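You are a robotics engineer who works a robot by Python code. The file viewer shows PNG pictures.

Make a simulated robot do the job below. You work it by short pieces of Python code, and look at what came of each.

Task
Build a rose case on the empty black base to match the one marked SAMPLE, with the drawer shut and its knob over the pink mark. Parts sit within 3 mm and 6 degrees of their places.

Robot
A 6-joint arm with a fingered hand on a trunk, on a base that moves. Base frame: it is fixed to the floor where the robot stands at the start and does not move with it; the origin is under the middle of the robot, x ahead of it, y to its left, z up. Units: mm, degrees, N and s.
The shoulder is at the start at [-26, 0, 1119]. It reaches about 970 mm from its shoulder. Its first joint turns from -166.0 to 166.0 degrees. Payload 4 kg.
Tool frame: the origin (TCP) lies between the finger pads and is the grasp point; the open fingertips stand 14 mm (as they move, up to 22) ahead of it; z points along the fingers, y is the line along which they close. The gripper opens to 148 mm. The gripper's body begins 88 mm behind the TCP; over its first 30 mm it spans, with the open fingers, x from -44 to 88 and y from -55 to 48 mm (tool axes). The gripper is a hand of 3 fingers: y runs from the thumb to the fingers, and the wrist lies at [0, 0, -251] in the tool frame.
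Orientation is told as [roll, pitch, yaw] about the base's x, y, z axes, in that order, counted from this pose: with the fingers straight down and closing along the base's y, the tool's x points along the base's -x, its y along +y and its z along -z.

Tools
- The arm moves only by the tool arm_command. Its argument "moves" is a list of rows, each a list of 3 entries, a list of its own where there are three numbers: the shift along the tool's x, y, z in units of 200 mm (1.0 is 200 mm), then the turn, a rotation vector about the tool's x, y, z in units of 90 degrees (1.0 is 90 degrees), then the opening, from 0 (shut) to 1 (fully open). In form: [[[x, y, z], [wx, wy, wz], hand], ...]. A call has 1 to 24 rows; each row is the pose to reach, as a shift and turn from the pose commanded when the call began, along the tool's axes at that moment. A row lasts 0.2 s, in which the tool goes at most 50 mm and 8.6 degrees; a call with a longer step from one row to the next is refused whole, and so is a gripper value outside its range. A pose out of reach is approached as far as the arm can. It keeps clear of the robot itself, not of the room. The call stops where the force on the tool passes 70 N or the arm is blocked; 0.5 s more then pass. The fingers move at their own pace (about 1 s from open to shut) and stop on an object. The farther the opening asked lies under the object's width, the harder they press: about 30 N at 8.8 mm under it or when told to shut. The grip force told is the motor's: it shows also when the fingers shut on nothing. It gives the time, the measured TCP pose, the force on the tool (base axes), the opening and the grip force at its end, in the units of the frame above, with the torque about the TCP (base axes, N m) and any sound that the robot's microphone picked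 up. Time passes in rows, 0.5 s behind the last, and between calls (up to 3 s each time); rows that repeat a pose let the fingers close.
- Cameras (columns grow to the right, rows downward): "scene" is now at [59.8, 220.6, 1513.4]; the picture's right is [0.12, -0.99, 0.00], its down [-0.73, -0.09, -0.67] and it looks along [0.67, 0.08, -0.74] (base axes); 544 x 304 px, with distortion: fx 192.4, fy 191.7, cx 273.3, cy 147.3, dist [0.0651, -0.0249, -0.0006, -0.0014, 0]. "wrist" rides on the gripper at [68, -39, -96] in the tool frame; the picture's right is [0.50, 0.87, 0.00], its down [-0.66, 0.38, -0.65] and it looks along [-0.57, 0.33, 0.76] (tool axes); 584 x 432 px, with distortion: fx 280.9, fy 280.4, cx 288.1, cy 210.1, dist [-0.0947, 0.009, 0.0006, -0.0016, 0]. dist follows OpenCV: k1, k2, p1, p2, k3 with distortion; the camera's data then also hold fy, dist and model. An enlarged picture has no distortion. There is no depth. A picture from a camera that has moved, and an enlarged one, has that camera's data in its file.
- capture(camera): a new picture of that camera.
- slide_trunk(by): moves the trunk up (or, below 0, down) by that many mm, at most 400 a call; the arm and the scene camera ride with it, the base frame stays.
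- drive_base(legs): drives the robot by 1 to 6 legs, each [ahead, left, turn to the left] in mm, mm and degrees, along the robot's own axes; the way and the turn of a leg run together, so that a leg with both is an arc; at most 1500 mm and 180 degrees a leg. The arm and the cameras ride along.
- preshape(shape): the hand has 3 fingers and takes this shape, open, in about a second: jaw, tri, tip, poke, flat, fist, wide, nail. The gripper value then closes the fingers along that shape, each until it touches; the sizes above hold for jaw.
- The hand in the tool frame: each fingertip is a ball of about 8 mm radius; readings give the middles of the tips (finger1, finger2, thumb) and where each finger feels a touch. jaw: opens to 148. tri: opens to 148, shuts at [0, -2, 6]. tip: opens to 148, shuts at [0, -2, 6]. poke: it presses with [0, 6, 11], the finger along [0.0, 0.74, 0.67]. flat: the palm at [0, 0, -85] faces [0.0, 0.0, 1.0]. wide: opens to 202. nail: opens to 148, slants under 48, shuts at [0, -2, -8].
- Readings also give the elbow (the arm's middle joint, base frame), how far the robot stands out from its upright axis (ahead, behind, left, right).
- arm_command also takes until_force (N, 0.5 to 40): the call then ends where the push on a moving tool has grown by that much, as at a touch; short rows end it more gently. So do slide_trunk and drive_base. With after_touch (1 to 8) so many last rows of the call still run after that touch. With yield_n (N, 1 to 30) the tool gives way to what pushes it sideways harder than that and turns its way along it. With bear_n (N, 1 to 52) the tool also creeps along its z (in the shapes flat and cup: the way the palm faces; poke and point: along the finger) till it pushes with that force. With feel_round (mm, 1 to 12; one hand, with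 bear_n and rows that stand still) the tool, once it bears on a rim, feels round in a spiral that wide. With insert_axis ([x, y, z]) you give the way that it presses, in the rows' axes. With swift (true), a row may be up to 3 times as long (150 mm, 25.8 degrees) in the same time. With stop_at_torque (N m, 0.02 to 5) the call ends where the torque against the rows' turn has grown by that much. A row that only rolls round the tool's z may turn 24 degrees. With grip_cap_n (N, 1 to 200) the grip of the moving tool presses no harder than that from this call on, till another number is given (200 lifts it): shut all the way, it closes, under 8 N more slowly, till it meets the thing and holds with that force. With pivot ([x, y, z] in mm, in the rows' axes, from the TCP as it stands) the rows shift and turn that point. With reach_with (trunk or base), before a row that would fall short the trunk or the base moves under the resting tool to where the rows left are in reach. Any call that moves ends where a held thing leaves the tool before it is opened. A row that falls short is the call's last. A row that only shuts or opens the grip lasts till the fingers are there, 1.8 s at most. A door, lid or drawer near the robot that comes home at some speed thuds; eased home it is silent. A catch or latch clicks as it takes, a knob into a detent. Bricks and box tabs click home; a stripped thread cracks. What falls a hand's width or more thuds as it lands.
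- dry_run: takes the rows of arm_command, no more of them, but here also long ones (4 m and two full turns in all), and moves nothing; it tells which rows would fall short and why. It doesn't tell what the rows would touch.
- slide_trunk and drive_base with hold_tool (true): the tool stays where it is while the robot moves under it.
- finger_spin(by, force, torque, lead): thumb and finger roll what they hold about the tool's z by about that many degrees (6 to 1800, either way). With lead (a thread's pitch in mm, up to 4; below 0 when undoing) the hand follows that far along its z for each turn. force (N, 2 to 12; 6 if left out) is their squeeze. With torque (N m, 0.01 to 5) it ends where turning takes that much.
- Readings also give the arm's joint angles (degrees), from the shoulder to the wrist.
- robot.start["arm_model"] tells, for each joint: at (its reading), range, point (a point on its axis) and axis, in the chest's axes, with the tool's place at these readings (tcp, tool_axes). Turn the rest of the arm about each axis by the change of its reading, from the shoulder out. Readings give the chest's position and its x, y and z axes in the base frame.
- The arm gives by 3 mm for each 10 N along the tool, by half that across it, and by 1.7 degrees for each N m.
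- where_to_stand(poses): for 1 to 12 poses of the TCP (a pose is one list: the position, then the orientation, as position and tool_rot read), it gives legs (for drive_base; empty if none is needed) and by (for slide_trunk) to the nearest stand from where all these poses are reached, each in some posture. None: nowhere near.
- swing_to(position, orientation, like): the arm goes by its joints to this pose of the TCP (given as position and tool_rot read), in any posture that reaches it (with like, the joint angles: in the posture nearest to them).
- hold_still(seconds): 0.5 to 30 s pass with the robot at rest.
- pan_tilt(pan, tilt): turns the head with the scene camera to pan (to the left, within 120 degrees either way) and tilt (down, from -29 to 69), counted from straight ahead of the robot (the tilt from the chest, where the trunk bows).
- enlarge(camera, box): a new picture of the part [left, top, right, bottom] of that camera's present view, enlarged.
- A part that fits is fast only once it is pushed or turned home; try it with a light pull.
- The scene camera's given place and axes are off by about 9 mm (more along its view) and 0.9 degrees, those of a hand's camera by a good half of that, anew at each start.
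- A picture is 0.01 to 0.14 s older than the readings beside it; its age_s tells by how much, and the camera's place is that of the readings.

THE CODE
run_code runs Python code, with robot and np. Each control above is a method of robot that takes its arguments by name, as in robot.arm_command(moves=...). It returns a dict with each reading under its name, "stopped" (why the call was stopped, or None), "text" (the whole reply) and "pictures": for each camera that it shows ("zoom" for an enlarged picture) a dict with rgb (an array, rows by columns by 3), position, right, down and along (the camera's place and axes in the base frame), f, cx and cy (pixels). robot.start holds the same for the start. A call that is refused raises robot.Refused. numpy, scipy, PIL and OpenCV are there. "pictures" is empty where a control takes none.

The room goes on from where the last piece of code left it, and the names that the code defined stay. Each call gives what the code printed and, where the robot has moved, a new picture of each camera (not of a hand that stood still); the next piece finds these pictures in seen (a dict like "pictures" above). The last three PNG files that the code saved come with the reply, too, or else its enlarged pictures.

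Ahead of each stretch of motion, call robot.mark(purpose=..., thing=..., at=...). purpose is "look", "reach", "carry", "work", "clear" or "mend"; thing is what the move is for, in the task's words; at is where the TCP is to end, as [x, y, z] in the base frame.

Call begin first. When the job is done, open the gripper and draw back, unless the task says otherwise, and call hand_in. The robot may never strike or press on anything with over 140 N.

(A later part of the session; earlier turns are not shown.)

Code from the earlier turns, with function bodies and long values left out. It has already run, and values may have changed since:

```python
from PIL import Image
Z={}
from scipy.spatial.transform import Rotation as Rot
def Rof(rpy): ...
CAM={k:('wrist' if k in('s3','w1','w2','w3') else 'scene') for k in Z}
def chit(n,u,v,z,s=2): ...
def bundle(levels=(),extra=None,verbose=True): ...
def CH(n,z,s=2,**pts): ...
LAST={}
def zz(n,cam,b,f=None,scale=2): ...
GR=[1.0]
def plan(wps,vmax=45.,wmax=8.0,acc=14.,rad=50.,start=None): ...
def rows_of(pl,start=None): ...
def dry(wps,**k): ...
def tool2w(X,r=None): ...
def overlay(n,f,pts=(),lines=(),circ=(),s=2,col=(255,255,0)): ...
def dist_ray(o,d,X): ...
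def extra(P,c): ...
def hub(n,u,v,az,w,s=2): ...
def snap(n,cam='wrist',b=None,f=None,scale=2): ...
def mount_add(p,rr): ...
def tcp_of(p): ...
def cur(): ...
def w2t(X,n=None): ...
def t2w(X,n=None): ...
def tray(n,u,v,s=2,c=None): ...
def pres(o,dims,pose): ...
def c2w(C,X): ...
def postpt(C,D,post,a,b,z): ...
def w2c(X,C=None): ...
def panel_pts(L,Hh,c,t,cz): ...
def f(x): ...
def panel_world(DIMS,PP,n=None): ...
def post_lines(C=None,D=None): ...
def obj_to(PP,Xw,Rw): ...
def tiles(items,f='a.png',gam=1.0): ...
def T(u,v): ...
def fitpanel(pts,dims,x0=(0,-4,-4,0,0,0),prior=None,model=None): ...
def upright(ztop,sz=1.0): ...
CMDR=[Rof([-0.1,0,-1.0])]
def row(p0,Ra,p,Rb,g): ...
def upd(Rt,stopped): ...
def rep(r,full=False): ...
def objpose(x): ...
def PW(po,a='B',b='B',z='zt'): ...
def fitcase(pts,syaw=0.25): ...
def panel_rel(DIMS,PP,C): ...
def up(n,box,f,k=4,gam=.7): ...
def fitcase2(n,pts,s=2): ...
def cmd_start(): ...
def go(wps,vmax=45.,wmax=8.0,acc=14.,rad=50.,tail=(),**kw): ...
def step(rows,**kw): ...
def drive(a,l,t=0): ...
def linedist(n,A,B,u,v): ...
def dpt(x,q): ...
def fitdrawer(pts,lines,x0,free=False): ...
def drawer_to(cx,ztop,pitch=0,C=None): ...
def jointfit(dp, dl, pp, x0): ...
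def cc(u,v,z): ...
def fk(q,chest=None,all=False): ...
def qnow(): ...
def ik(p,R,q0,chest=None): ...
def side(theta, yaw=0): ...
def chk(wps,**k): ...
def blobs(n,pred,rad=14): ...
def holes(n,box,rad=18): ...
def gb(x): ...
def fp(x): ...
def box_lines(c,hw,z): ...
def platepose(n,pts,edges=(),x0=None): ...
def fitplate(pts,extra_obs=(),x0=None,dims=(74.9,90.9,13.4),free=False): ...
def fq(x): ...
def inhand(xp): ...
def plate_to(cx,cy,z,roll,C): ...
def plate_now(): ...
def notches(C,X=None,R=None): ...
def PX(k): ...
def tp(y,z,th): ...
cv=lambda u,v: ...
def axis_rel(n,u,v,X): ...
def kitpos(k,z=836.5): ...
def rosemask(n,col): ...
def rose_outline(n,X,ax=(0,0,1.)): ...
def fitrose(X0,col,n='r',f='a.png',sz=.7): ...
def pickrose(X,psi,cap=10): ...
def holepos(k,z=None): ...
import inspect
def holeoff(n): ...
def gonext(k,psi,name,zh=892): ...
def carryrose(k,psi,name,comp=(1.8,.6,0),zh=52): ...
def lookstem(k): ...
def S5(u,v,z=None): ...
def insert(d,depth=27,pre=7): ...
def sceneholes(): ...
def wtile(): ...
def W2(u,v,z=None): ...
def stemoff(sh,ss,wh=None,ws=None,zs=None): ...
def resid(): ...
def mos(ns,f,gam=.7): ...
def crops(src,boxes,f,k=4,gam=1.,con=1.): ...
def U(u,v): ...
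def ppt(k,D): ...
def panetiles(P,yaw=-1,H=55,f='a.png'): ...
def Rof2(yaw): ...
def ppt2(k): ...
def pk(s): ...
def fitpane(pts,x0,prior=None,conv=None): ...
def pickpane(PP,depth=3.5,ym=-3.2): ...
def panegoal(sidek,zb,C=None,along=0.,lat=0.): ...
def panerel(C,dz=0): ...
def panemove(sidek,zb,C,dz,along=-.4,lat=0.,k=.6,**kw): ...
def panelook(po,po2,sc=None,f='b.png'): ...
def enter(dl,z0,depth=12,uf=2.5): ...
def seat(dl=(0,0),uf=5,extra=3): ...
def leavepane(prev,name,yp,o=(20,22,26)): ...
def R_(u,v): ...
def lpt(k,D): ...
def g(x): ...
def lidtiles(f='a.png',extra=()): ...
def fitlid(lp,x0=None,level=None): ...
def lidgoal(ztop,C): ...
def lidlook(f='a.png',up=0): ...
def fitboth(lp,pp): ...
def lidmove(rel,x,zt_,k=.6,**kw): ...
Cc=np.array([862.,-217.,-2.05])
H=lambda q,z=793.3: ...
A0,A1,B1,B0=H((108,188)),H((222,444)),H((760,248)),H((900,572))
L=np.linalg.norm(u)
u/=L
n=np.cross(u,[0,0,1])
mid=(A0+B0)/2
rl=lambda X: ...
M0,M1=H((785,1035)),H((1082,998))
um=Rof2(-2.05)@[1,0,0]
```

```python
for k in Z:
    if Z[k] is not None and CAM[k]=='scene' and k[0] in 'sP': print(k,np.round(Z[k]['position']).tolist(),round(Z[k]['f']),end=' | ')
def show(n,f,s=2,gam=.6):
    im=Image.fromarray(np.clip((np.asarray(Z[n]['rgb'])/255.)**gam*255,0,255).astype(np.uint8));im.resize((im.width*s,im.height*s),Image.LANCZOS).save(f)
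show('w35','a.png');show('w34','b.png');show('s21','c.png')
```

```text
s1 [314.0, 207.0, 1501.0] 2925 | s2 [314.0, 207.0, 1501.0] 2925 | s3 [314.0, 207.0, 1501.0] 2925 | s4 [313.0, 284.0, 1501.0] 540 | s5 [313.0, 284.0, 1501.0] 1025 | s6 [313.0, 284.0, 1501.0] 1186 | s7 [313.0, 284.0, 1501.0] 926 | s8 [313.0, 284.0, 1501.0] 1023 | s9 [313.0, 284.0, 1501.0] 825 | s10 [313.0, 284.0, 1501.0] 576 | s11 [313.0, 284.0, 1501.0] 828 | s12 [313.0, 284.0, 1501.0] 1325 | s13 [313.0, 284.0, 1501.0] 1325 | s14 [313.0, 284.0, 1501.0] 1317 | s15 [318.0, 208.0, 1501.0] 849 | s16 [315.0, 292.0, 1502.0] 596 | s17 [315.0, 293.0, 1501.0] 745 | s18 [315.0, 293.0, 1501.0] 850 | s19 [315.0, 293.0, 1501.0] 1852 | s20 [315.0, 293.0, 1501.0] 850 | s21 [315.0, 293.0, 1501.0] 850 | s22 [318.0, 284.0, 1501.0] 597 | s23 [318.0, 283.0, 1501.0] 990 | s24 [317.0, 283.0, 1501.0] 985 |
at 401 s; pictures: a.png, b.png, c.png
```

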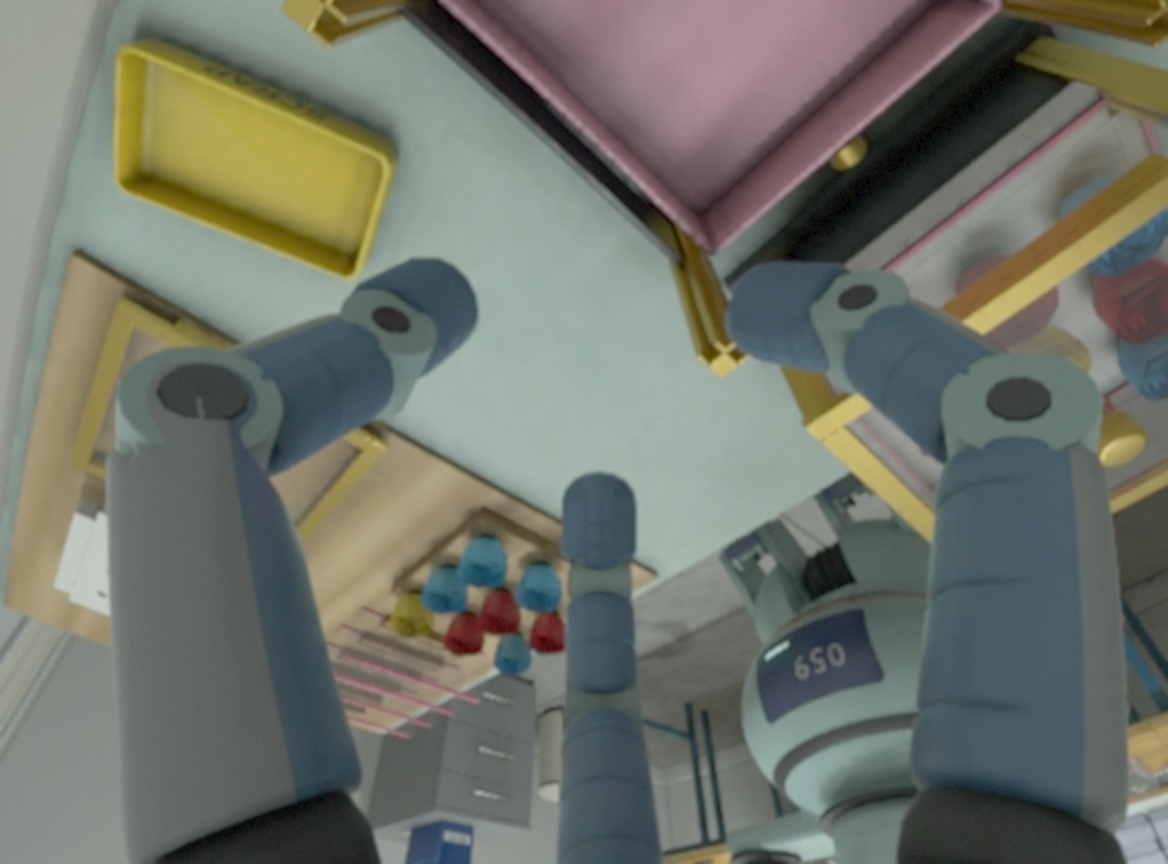

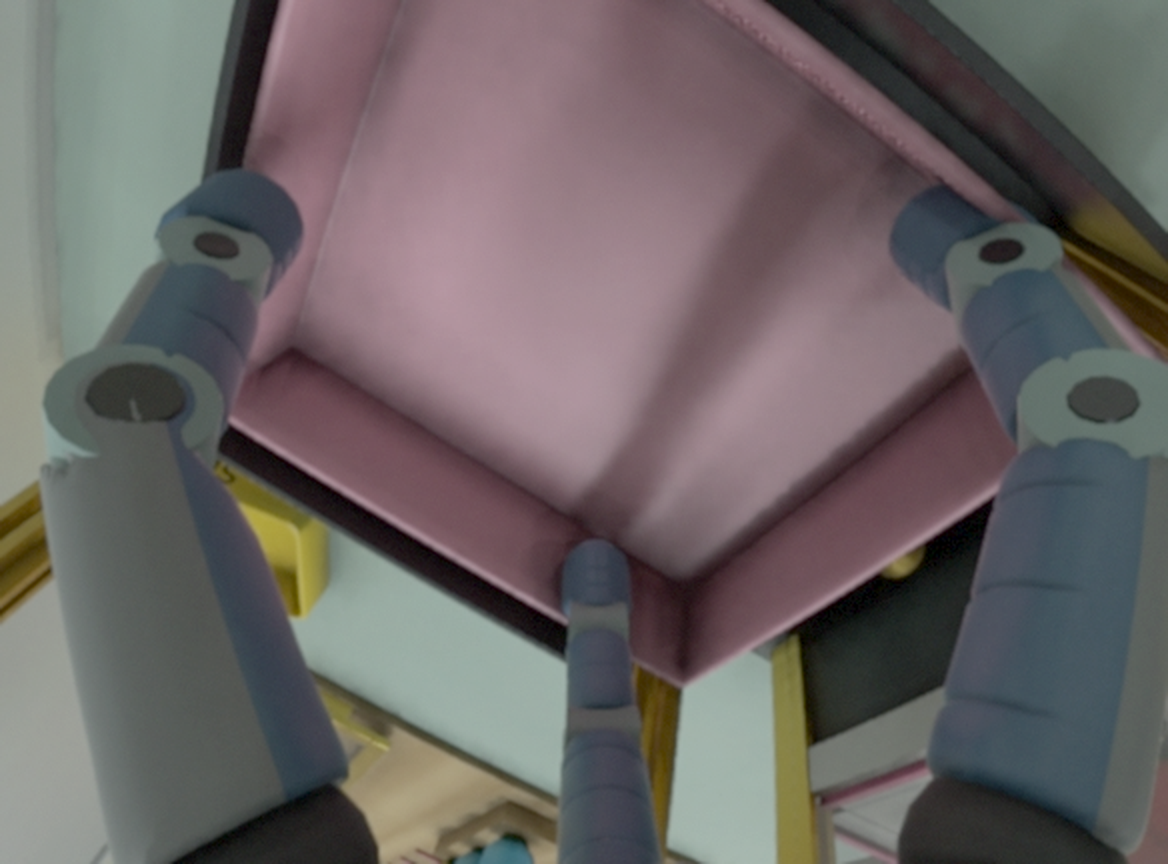

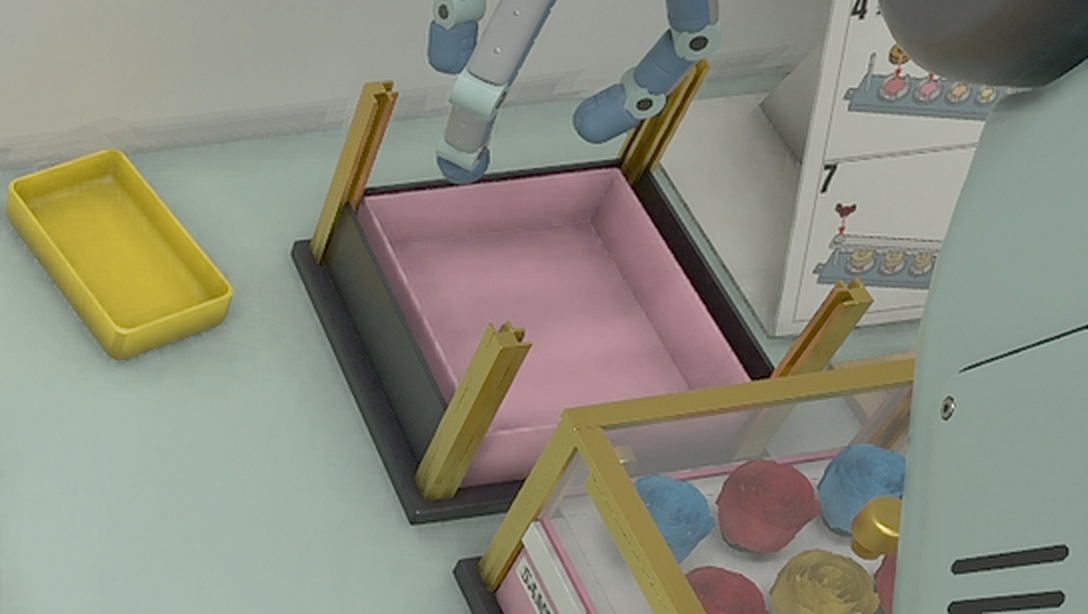

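```python
crops('c.png',[(335,160,435,260),(570,130,670,230),(420,400,520,500),(500,130,600,230)],'a.png',6)
g=np.asarray(Z['s21']['rgb'],float)
for u in (200,210,255,270,290):
    print(u,[int(q) for q in g[int(84-(u-270)*.11)-7:int(84-(u-270)*.11)+9,u].mean(1)],int(84-(u-270)*.11)-7)
print(Z['s21']['f'])
```

```text
200 [105, 104, 103, 103, 103, 99, 104, 97, 27, 26, 11, 13, 65, 111, 96, 93] 84
210 [104, 104, 103, 102, 101, 98, 110, 82, 25, 20, 12, 4, 72, 114, 99, 98] 83
255 [106, 106, 104, 102, 101, 99, 113, 62, 16, 18, 6, 13, 82, 101, 89, 91] 78
270 [104, 103, 103, 100, 99, 106, 88, 23, 21, 11, 9, 61, 112, 94, 96, 95] 77
290 [105, 103, 103, 102, 101, 99, 111, 59, 15, 21, 7, 25, 95, 102, 93, 95] 74
849.9
at 401 s; pictures: a.png
```

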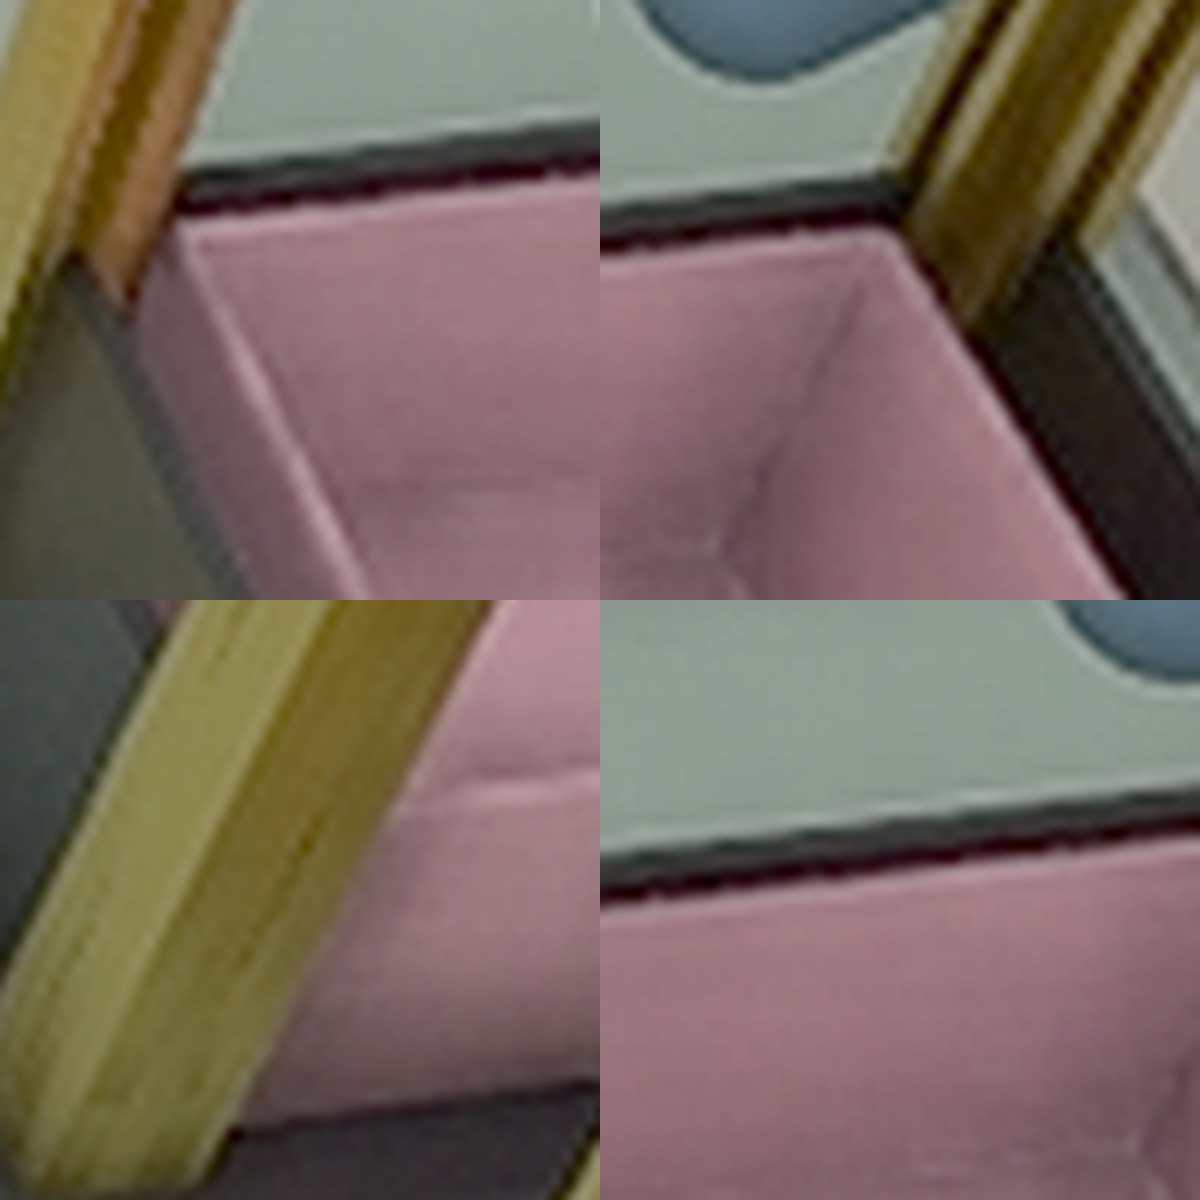

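```python
def Rprobe(al=40,lean=5.5,psi=60):
    return Rof2(-2.05)@Rot.from_euler('y',-lean,degrees=True).as_matrix()@Rot.from_euler('x',-al,degrees=True).as_matrix()@Rof([0,0,psi])
TIP=np.array([-94.4,54.5,-12.])
KN=c2w(Cc,[-101.,.6,831.5])[0];print(KN)
for psi in (60,-120):
    Rp_=Rprobe(40 if psi==60 else -40,5.5,psi)
    for dzz in (0,100,130):
        P=KN+[-.096*min(dzz,85),0,dzz]-Rp_@TIP
        q0=qnow().copy()
        if psi<0:q0[-1]+=150
        q,e_=ik(P,Rp_,q0);print(psi,P,q,round(e_,2))
    P=KN-Rp_@TIP
    for nm,X in (('thumb',(0,-109,-12)),('f1',(94.4,54.5,-12)),('cam',(68,-39,-96)),('root',(-33,19,-88)),('corner',(-44,48,-88)),('c2',(-44,-55,-88)),('c3',(44,48,-88)),('wrist',(0,0,-251))): print('  ',nm,P+Rp_@np.array(X))
print(LAST['joint angles'],robot.start['arm_model'] if 0 else '')
```

```text
[ 761.09 -212.79  831.5 ]
60 [ 747.29 -303.35  891.78] [  17.34   38.52  100.88  -68.6    37.79 -102.05] 0.0
60 [ 739.13 -303.35  991.78] [  18.09   26.84  102.06  -57.59   42.09 -117.05] 0.0
60 [ 739.13 -303.35 1021.78] [  18.24   24.02  101.03  -54.2    44.15 -121.81] 0.0
   thumb [ 832.8  -343.15  947.72]
   f1 [ 645.97 -330.82  923.49]
   cam [ 731.29 -300.76 1014.65]
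   root [ 747.47 -217.49  934.45]
   corner [ 731.24 -197.95  916.63]
   c2 [ 812.68 -242.9   960.87]
   c3 [ 677.59 -252.97  959.51]
   wrist [ 733.25 -140.93 1082.63]
-120 [ 763.2  -121.8   892.68] [ 30.6   45.99  85.24  44.61  68.27 -25.44] 0.0
-120 [ 755.04 -121.8   992.68] [ 31.73  35.57  86.44  42.08  75.61 -19.49] 0.0
-120 [ 755.04 -121.8  1022.68] [ 31.95  33.14  85.36  41.46  78.35 -17.24] 0.0
   thumb [668.61 -81.68 931.02]
   f1 [856.63 -94.05 942.94]
   cam [ 755.46 -123.55 1016.37]
   root [ 754.83 -207.38  935.12]
   corner [ 774.14 -227.02  920.86]
   c2 [ 685.79 -181.83  948.45]
   c3 [ 818.67 -171.68  972.8 ]
   wrist [ 740.48 -282.91 1083.81]
[28.6, 27.4, 0.0, 79.7, 3.9, 65.6, -149.0]
at 401 s; pictures: none, as the robot has not moved
```

```python
Rp_=Rprobe(39,5.5,60)
robot.mark(purpose='mend',thing='drawer',at=(KN-Rp_@TIP).round().tolist())
r=robot.preshape(shape='wide');rep(r);GR[0]=1.
print(r['fingertips'])
tp_=np.array(r['fingertips'][1],float)
assert np.linalg.norm(tp_-TIP)<6
TIP=(TIP+tp_)/2
P=KN+[-9,0,104]-Rp_@TIP
wps=[(P,Rp_,148)]
if chk(wps,wmax=7): go(wps,wmax=7)
print('tip',t2w(TIP))
snap('m1','wrist',None,'a.png',2)
tiles([('m2','wrist',t2w(TIP)[0],40),('m3','wrist',KN-[0,0,12],30),('m4','scene',[755,-213,915],22),('m5','scene',KN-[0,0,12],8)],'b.png',.7)
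```

```text
t 402.4 tcp [ 751.27 -249.31 1050.11] [-0.06, 0.07, 31.77] | read [751.1, -250.3, 1048.4] F [0.3, 0.2, 0.3] T [0.02, 0.02, 0.01] w 172.8 ff 0.1 stop None 
  q [28.5, 27.5, 0.0, 79.5, 3.8, 65.8, -148.9] tips [[94.8, 55.5, -11.4], [-95.4, 55.8, -11.0], [0.4, -105.9, -9.8]] {}
[[94.8, 55.5, -11.4], [-95.4, 55.8, -11.0], [0.4, -105.9, -9.8]]
9 rows; min [  18.67   25.29   80.83  -55.61   41.67 -148.74] max [  27.98   26.92  101.74    1.98   64.25 -119.41] end [  18.67   26.36  101.74  -55.61   41.67 -119.41] err 0.0 maxstep [ 1.62  0.55  3.45 10.24  4.26  6.61]
t 404.8 tcp [ 739.2  -307.12  994.45] [-27.34, 29.56, 48.59] | read [739.5, -305.9, 995.2] F [-0.1, 0.1, -0.2] T [0.01, 0.03, 0.04] w 201.9 ff 0.1 stop None 
  q [18.9, 26.7, 0.0, 101.4, -55.9, 41.5, -119.3] tips [[94.9, 54.9, -12.0], [-96.3, 55.2, -11.5], [0.7, -109.5, -14.2]] {}
  err [ 0.61 -2.42 -0.64]
tip [[ 752.9  -215.28  934.8 ]]
at 405 s; pictures: scene, wrist, a.png, b.png
```

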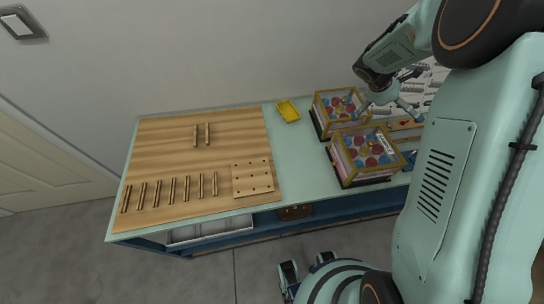

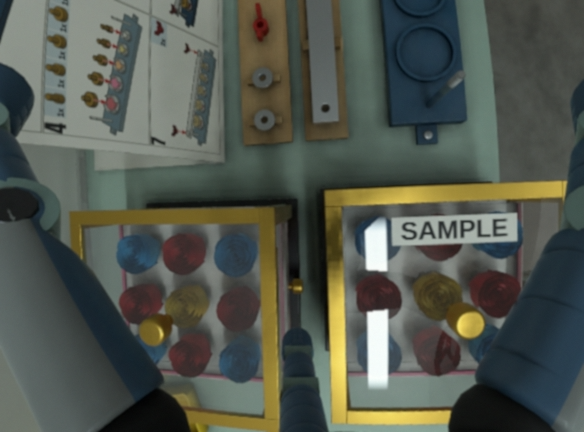

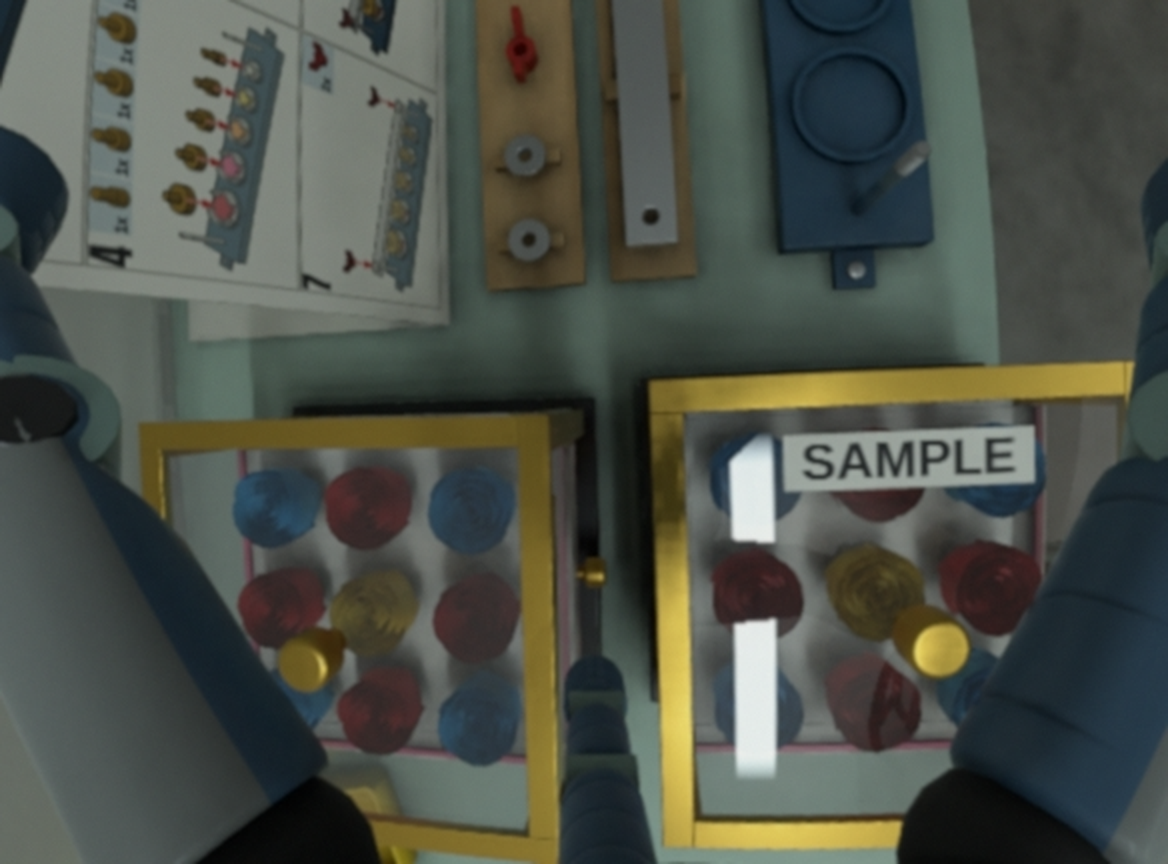

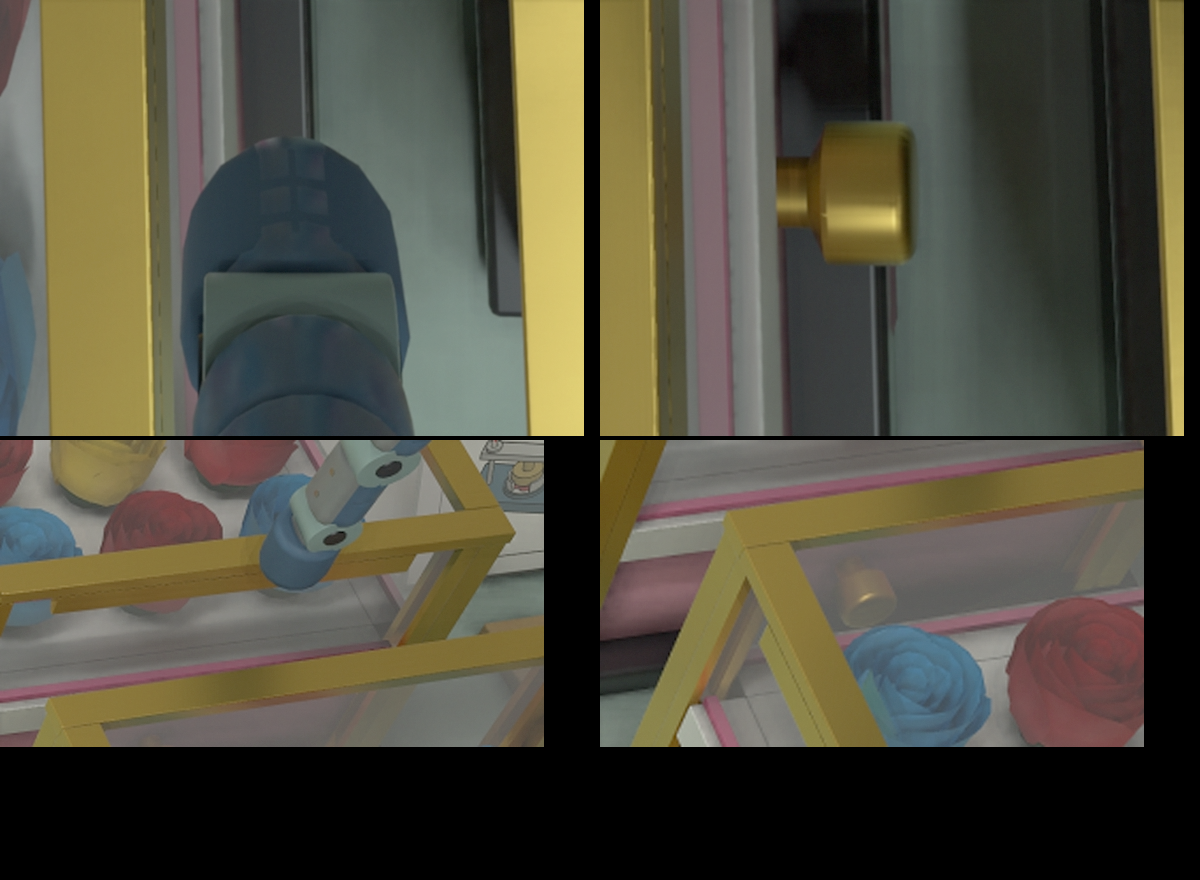

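```python
for nm,uv,z in (('knob end',(915,193),815),('head back',(822,193),815),('head -y',(868,122),815),('head +y',(868,264),815),('plate top edge',(753,193),851.8),('plate low edge',(777,193),838),('front bottom',(783,60),793.3),('front bottom',(792,400),793.3),('base edge',(872,60),793.3),('my lid edge',(653,193),912.5),('sample lid edge',(1160,193),912.),('my lid edge',(153,300),912.5),('sample lid edge',(523,300),912.)):
    print(nm,chit(*T(*uv),z))
tp=t2w(TIP)[0];print('tip model',tp)
for uv in ((297,137),(186,250),(404,270),(296,255)):
    o_,d_=R_(*uv);t=(tp-o_)@d_;print(uv,o_+t*d_-tp,np.linalg.norm(o_+t*d_-tp).round(1))
print('cam',o_)
for uv in ((260,553),(332,560),(297,590),(297,553)):
    o_,d_=R_(*uv);t=(tp-o_)@d_;print('scene',uv,o_+t*d_-tp)
e=resid()
```

```text
knob end [ 758.62 -213.93  815.  ]
head back [ 769.32 -214.18  815.  ]
head -y [ 763.5  -222.26  815.  ]
head +y [ 764.53 -205.83  815.  ]
plate top edge [ 771.45 -225.75  851.8 ]
plate low edge [ 771.07 -221.42  838.  ]
front bottom [ 775.99 -224.08  793.3 ]
front bottom [ 777.59 -181.7   793.3 ]
base edge [ 765.   -223.75  793.3 ]
my lid edge [ 769.69 -244.72  912.5 ]
sample lid edge [ 730.25 -243.65  912.  ]
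my lid edge [ 771.67 -194.18  912.5 ]
sample lid edge [ 731.19 -194.25  912.  ]
tip model [ 752.9  -215.28  934.8 ]
(297, 137) [-0.78 -6.15 -2.96] 6.9
(186, 250) [9.95 2.13 3.  ] 10.6
(404, 270) [-10.85   4.65   1.71] 11.9
(296, 255) [-0.53  3.27  1.66] 3.7
cam [ 728.9  -308.23 1118.26]
scene (260, 553) [ 6.14 11.26 -3.44]
scene (332, 560) [-4.4  -5.8   1.08]
scene (297, 590) [-6.88  3.41 -7.77]
scene (297, 553) [ 1.58  2.28 -0.48]
residual [ 0.76 -1.81 -0.26]
at 405 s; pictures: none, as the robot has not moved
```

```python
tp=t2w(TIP)[0]+[-.5,0,0];goal=np.array([758.5,-214.,840.]);d=goal-tp+.6*e;print(d)
fr=[.06,.16,.3,.45,.6,.74,.86,.94,1.]
step([(d*f_,None) for f_ in fr],until_force=3)
def probelook():
    print('tip',t2w(TIP)[0])
    tiles([('m2','wrist',KN-[0,0,8],28),('m3','wrist',[752,-214,912],110),('m4','scene',[750,-213,925],22),('m5','scene',KN-[0,0,8],8)],'b.png',.65)
probelook()
```

```text
[  6.56   0.19 -94.96]
t 409.0 tcp [ 745.41 -305.93  899.74] [-27.3, 29.58, 48.46] | read [744.7, -307.1, 898.4] F [-0.4, -0.6, -0.1] T [-0.01, 0.03, -0.02] w 201.9 ff 0.0 stop None 
  q [18.2, 37.5, 0.0, 101.0, -66.9, 37.0, -104.4] tips [[94.9, 54.9, -12.0], [-96.3, 55.2, -11.5], [0.7, -109.5, -14.2]] {}
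tip [ 759.33 -214.11  840.11]
at 409 s; pictures: scene, wrist, b.png
```

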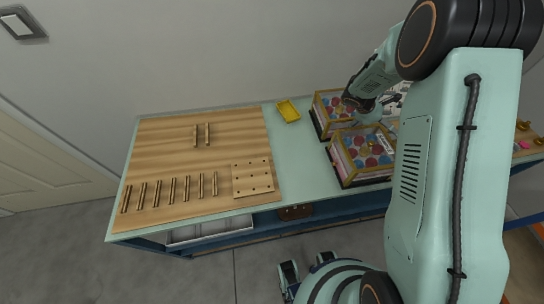

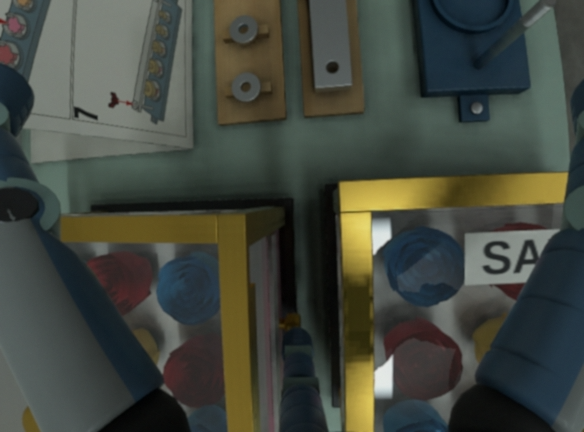

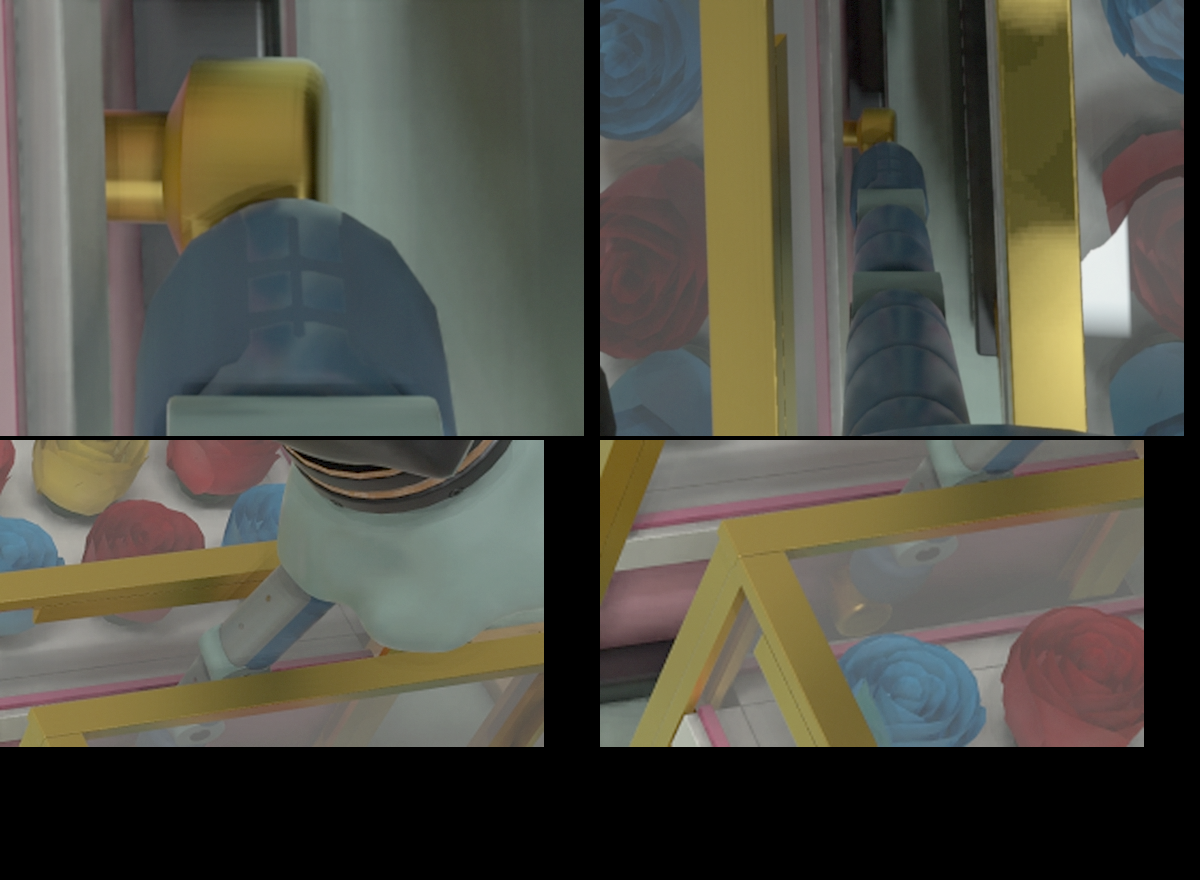

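```python
def drawergap():
    print({nm:chit(*T(*uv),z)[0].round(2) for nm,uv,z in DG})
DG=[('knob end',(329,130),815),('front bottom',(134,50),793.3),('base edge',(266,25),793.3),('plate low',(104,60),838)];drawergap()
step([([.45,0,-3],None),([.9,0,-6],None),([1.2,0,-8.5],None),([1.3,0,-10.5],None),([1.3,0,-12.5],None),([1.3,0,-14],None)],until_force=1.8)
probelook()
```

```text
{'knob end': np.float64(758.82), 'front bottom': np.float64(777.43), 'base edge': np.float64(766.02), 'plate low': np.float64(771.36)}
t 410.8 tcp [ 746.08 -306.81  888.06] [-27.27, 29.43, 48.66] | read [745.0, -304.7, 888.1] F [0.7, 0.4, 1.0] T [0.03, 0.01, 0.03] w 201.9 ff 0.1 stop stopped in row 6: the force on the tool changed by as much as was asked; the commanded pose now lies on the row's line, as far along as the tool got 
  q [18.1, 38.7, 0.0, 100.6, -67.8, 36.5, -103.1] tips [[94.9, 54.9, -12.0], [-96.3, 55.2, -11.5], [0.7, -109.5, -14.2]] {'touch': [None, [-99.5, 58.7, -7.3], None]}
tip [ 759.77 -214.82  828.64]
at 411 s; pictures: scene, wrist, b.png
```

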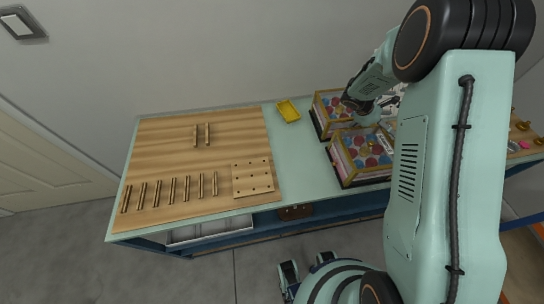

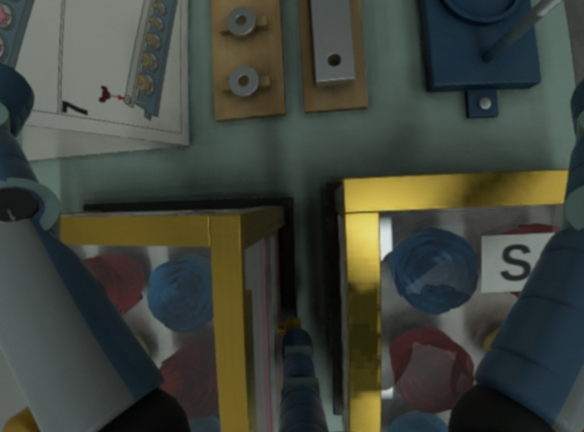

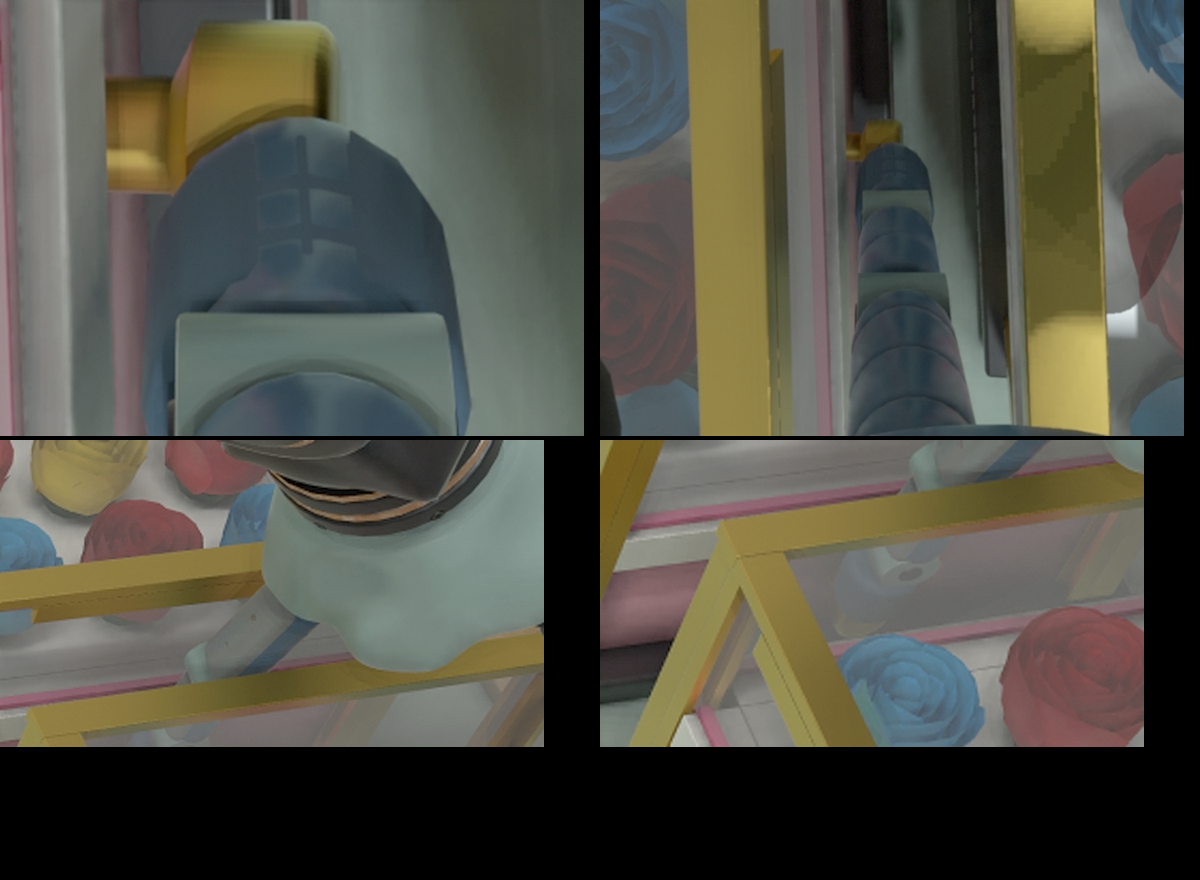

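```python
print('touch from the tip, base axes',cur()[1]@(np.array(LAST['touch'][1])-TIP))
step([([.7,0,1.3],None),([1.5,0,1.3],None),([1.5,0,0],None),([1.5,0,-1.5],None),([1.5,0,-3],None)],until_force=2.)
if LAST.get('touch') and LAST['touch'][1]: print('touch from the tip, base axes',cur()[1]@(np.array(LAST['touch'][1])-TIP))
probelook()
```

```text
touch from the tip, base axes [ 0.26  1.84 -6.93]
t 412.2 tcp [ 747.71 -305.27  889.62] [-27.24, 29.6, 48.58] | read [748.6, -306.6, 888.2] F [0.7, 0.0, 1.2] T [0.02, -0.05, 0.02] w 201.9 ff 0.1 stop stopped in row 4: the force on the tool changed by as much as was asked; the commanded pose now lies on the row's line, as far along as the tool got 
  q [18.0, 38.9, 0.0, 100.1, -67.4, 36.8, -103.6] tips [[94.9, 54.9, -12.0], [-96.3, 56.0, -12.8], [0.7, -109.5, -14.2]] {'touch': [None, [-100.4, 57.6, -5.9], None]}
touch from the tip, base axes [ 1.75  1.02 -7.97]
tip [ 761.41 -213.42  830.  ]
at 412 s; pictures: scene, wrist, b.png
```

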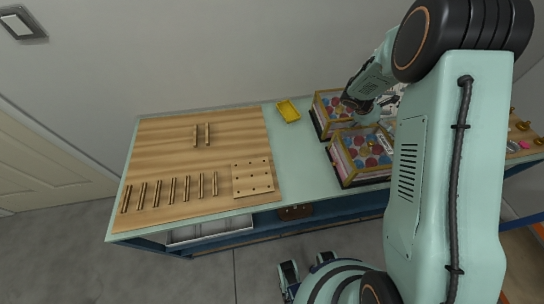

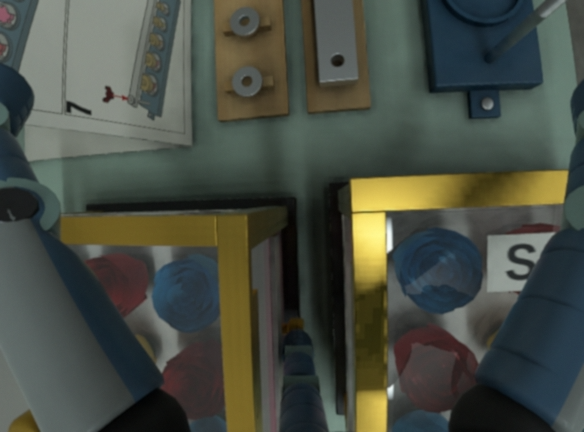

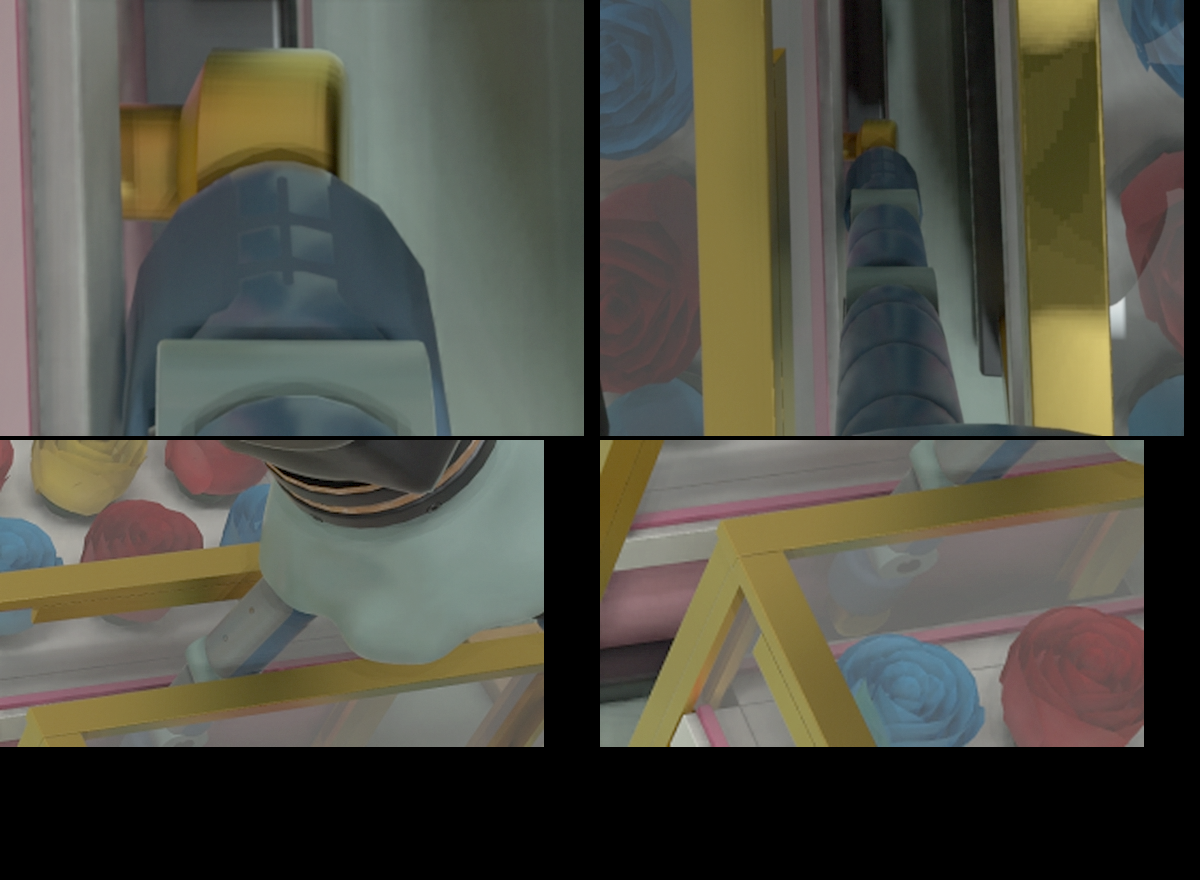

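```python
DG=[('knob end',(346,120),807),('front bottom',(145,40),793.3),('base edge',(279,20),793.3),('plate low',(119,60),838)];drawergap()
ax=(CMDR[0].T@np.array([0,0,-1.])).tolist();d=Rof2(-2.05)@np.array([-3.4,0,0])
try:
    step([(d*f_,None) for f_ in (0,0,.2,.4,.6,.8,1,1)],bear_n=2.5,insert_axis=ax)
    probelook()
except robot.Refused as ex: print('refused',ex)
```

```text
{'knob end': np.float64(758.45), 'front bottom': np.float64(775.87), 'base edge': np.float64(764.76), 'plate low': np.float64(769.9)}
t 414.1 tcp [ 745.77 -307.46  887.42] [-27.34, 29.16, 48.26] | read [745.7, -306.6, 886.8] F [0.8, -0.7, 3.3] T [0.2, -0.07, -0.07] w 201.9 ff 0.1 stop None 
  q [18.3, 38.7, 0.0, 100.7, -67.9, 36.3, -102.9] tips [[94.9, 54.9, -12.0], [-95.9, 55.4, -10.7], [0.7, -109.5, -14.2]] {'touch': [None, [-100.6, 58.4, -7.0], None]}
tip [ 760.28 -215.39  828.33]
at 414 s; pictures: scene, wrist, b.png
```

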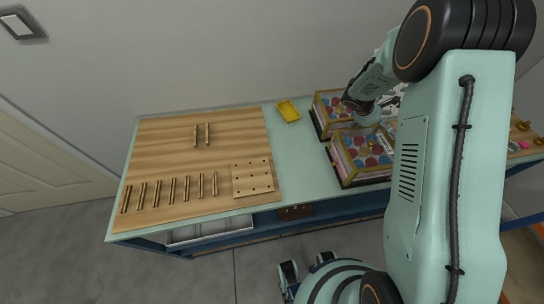

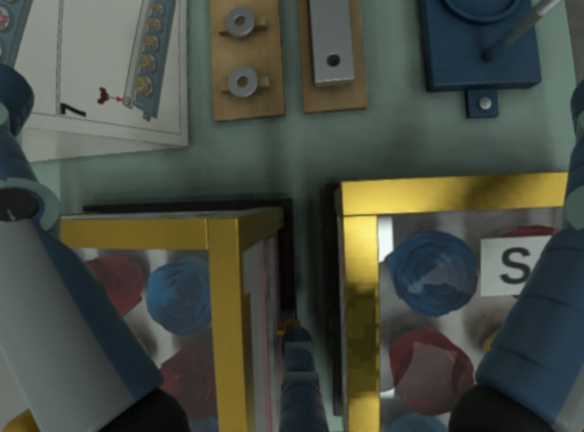

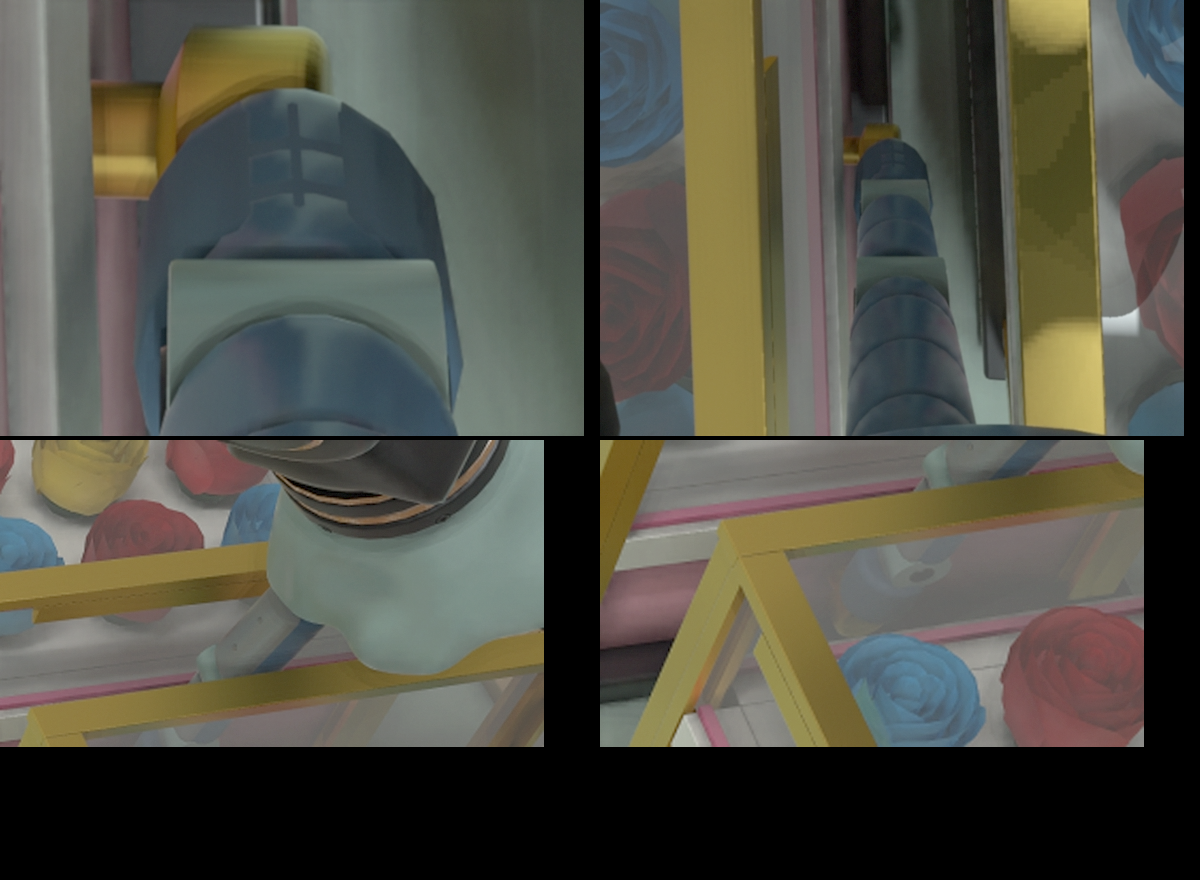

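```python
DG=[('knob end',(327,80),807),('front bottom',(130,20),793.3),('base edge',(257,10),793.3),('plate low',(92,60),838),('knob -y',(255,26),815)];drawergap()
print(chit(*T(255,26),818))
def tipstep(rows,**kw):
    """rows: (shift of the probing fingertip, world rotvec in degrees)"""
    r0=CMDR[0]@TIP
    return step([(np.array(s,float)-(Rot.from_rotvec(np.radians(w)).as_matrix()@r0-r0),None,w) for s,w in rows],**kw)
ex=Rof2(-2.05)[:,0];ey_=Rof2(-2.05)[:,1]
W5=-5*ex
tipstep([([0,0,3],0*W5),(8*ey_+[.3,0,5],.4*W5),(16*ey_+[.6,0,4],.8*W5),(20*ey_+[1,0,1],W5),(20.5*ey_+[1.3,0,-2.5],W5),(20.5*ey_+[1.6,0,-5],W5)],until_force=5)
def probelook():
    print('tip',t2w(TIP)[0],'f1',t2w([95,55,-12])[0])
    tiles([('m2','wrist',KN-[0,4,12],28),('m3','wrist',[752,-214,912],110),('m4','scene',[720,-240,925],30),('m5','scene',KN-[0,-20,8],10)],'b.png',.65)
probelook()
```

```text
{'knob end': np.float64(759.89), 'front bottom': np.float64(777.34), 'base edge': np.float64(766.86), 'plate low': np.float64(771.32), 'knob -y': np.float64(763.9)}
[ 763.46 -223.78  818.  ]
t 416.2 tcp [ 747.48 -279.83  889.85] [-30.8, 33.64, 46.7] | read [748.4, -280.4, 888.1] F [-0.5, -0.1, -0.2] T [0.02, -0.01, 0.03] w 200.9 ff 0.0 stop None 
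  q [13.4, 39.5, 0.0, 102.2, -73.5, 42.4, -94.5] tips [[94.9, 54.9, -12.0], [-93.8, 54.5, -11.4], [0.7, -109.5, -14.2]] {}
tip [ 760.67 -193.56  822.3 ] f1 [ 645.61 -305.17  924.12]
at 416 s; pictures: scene, wrist, b.png
```

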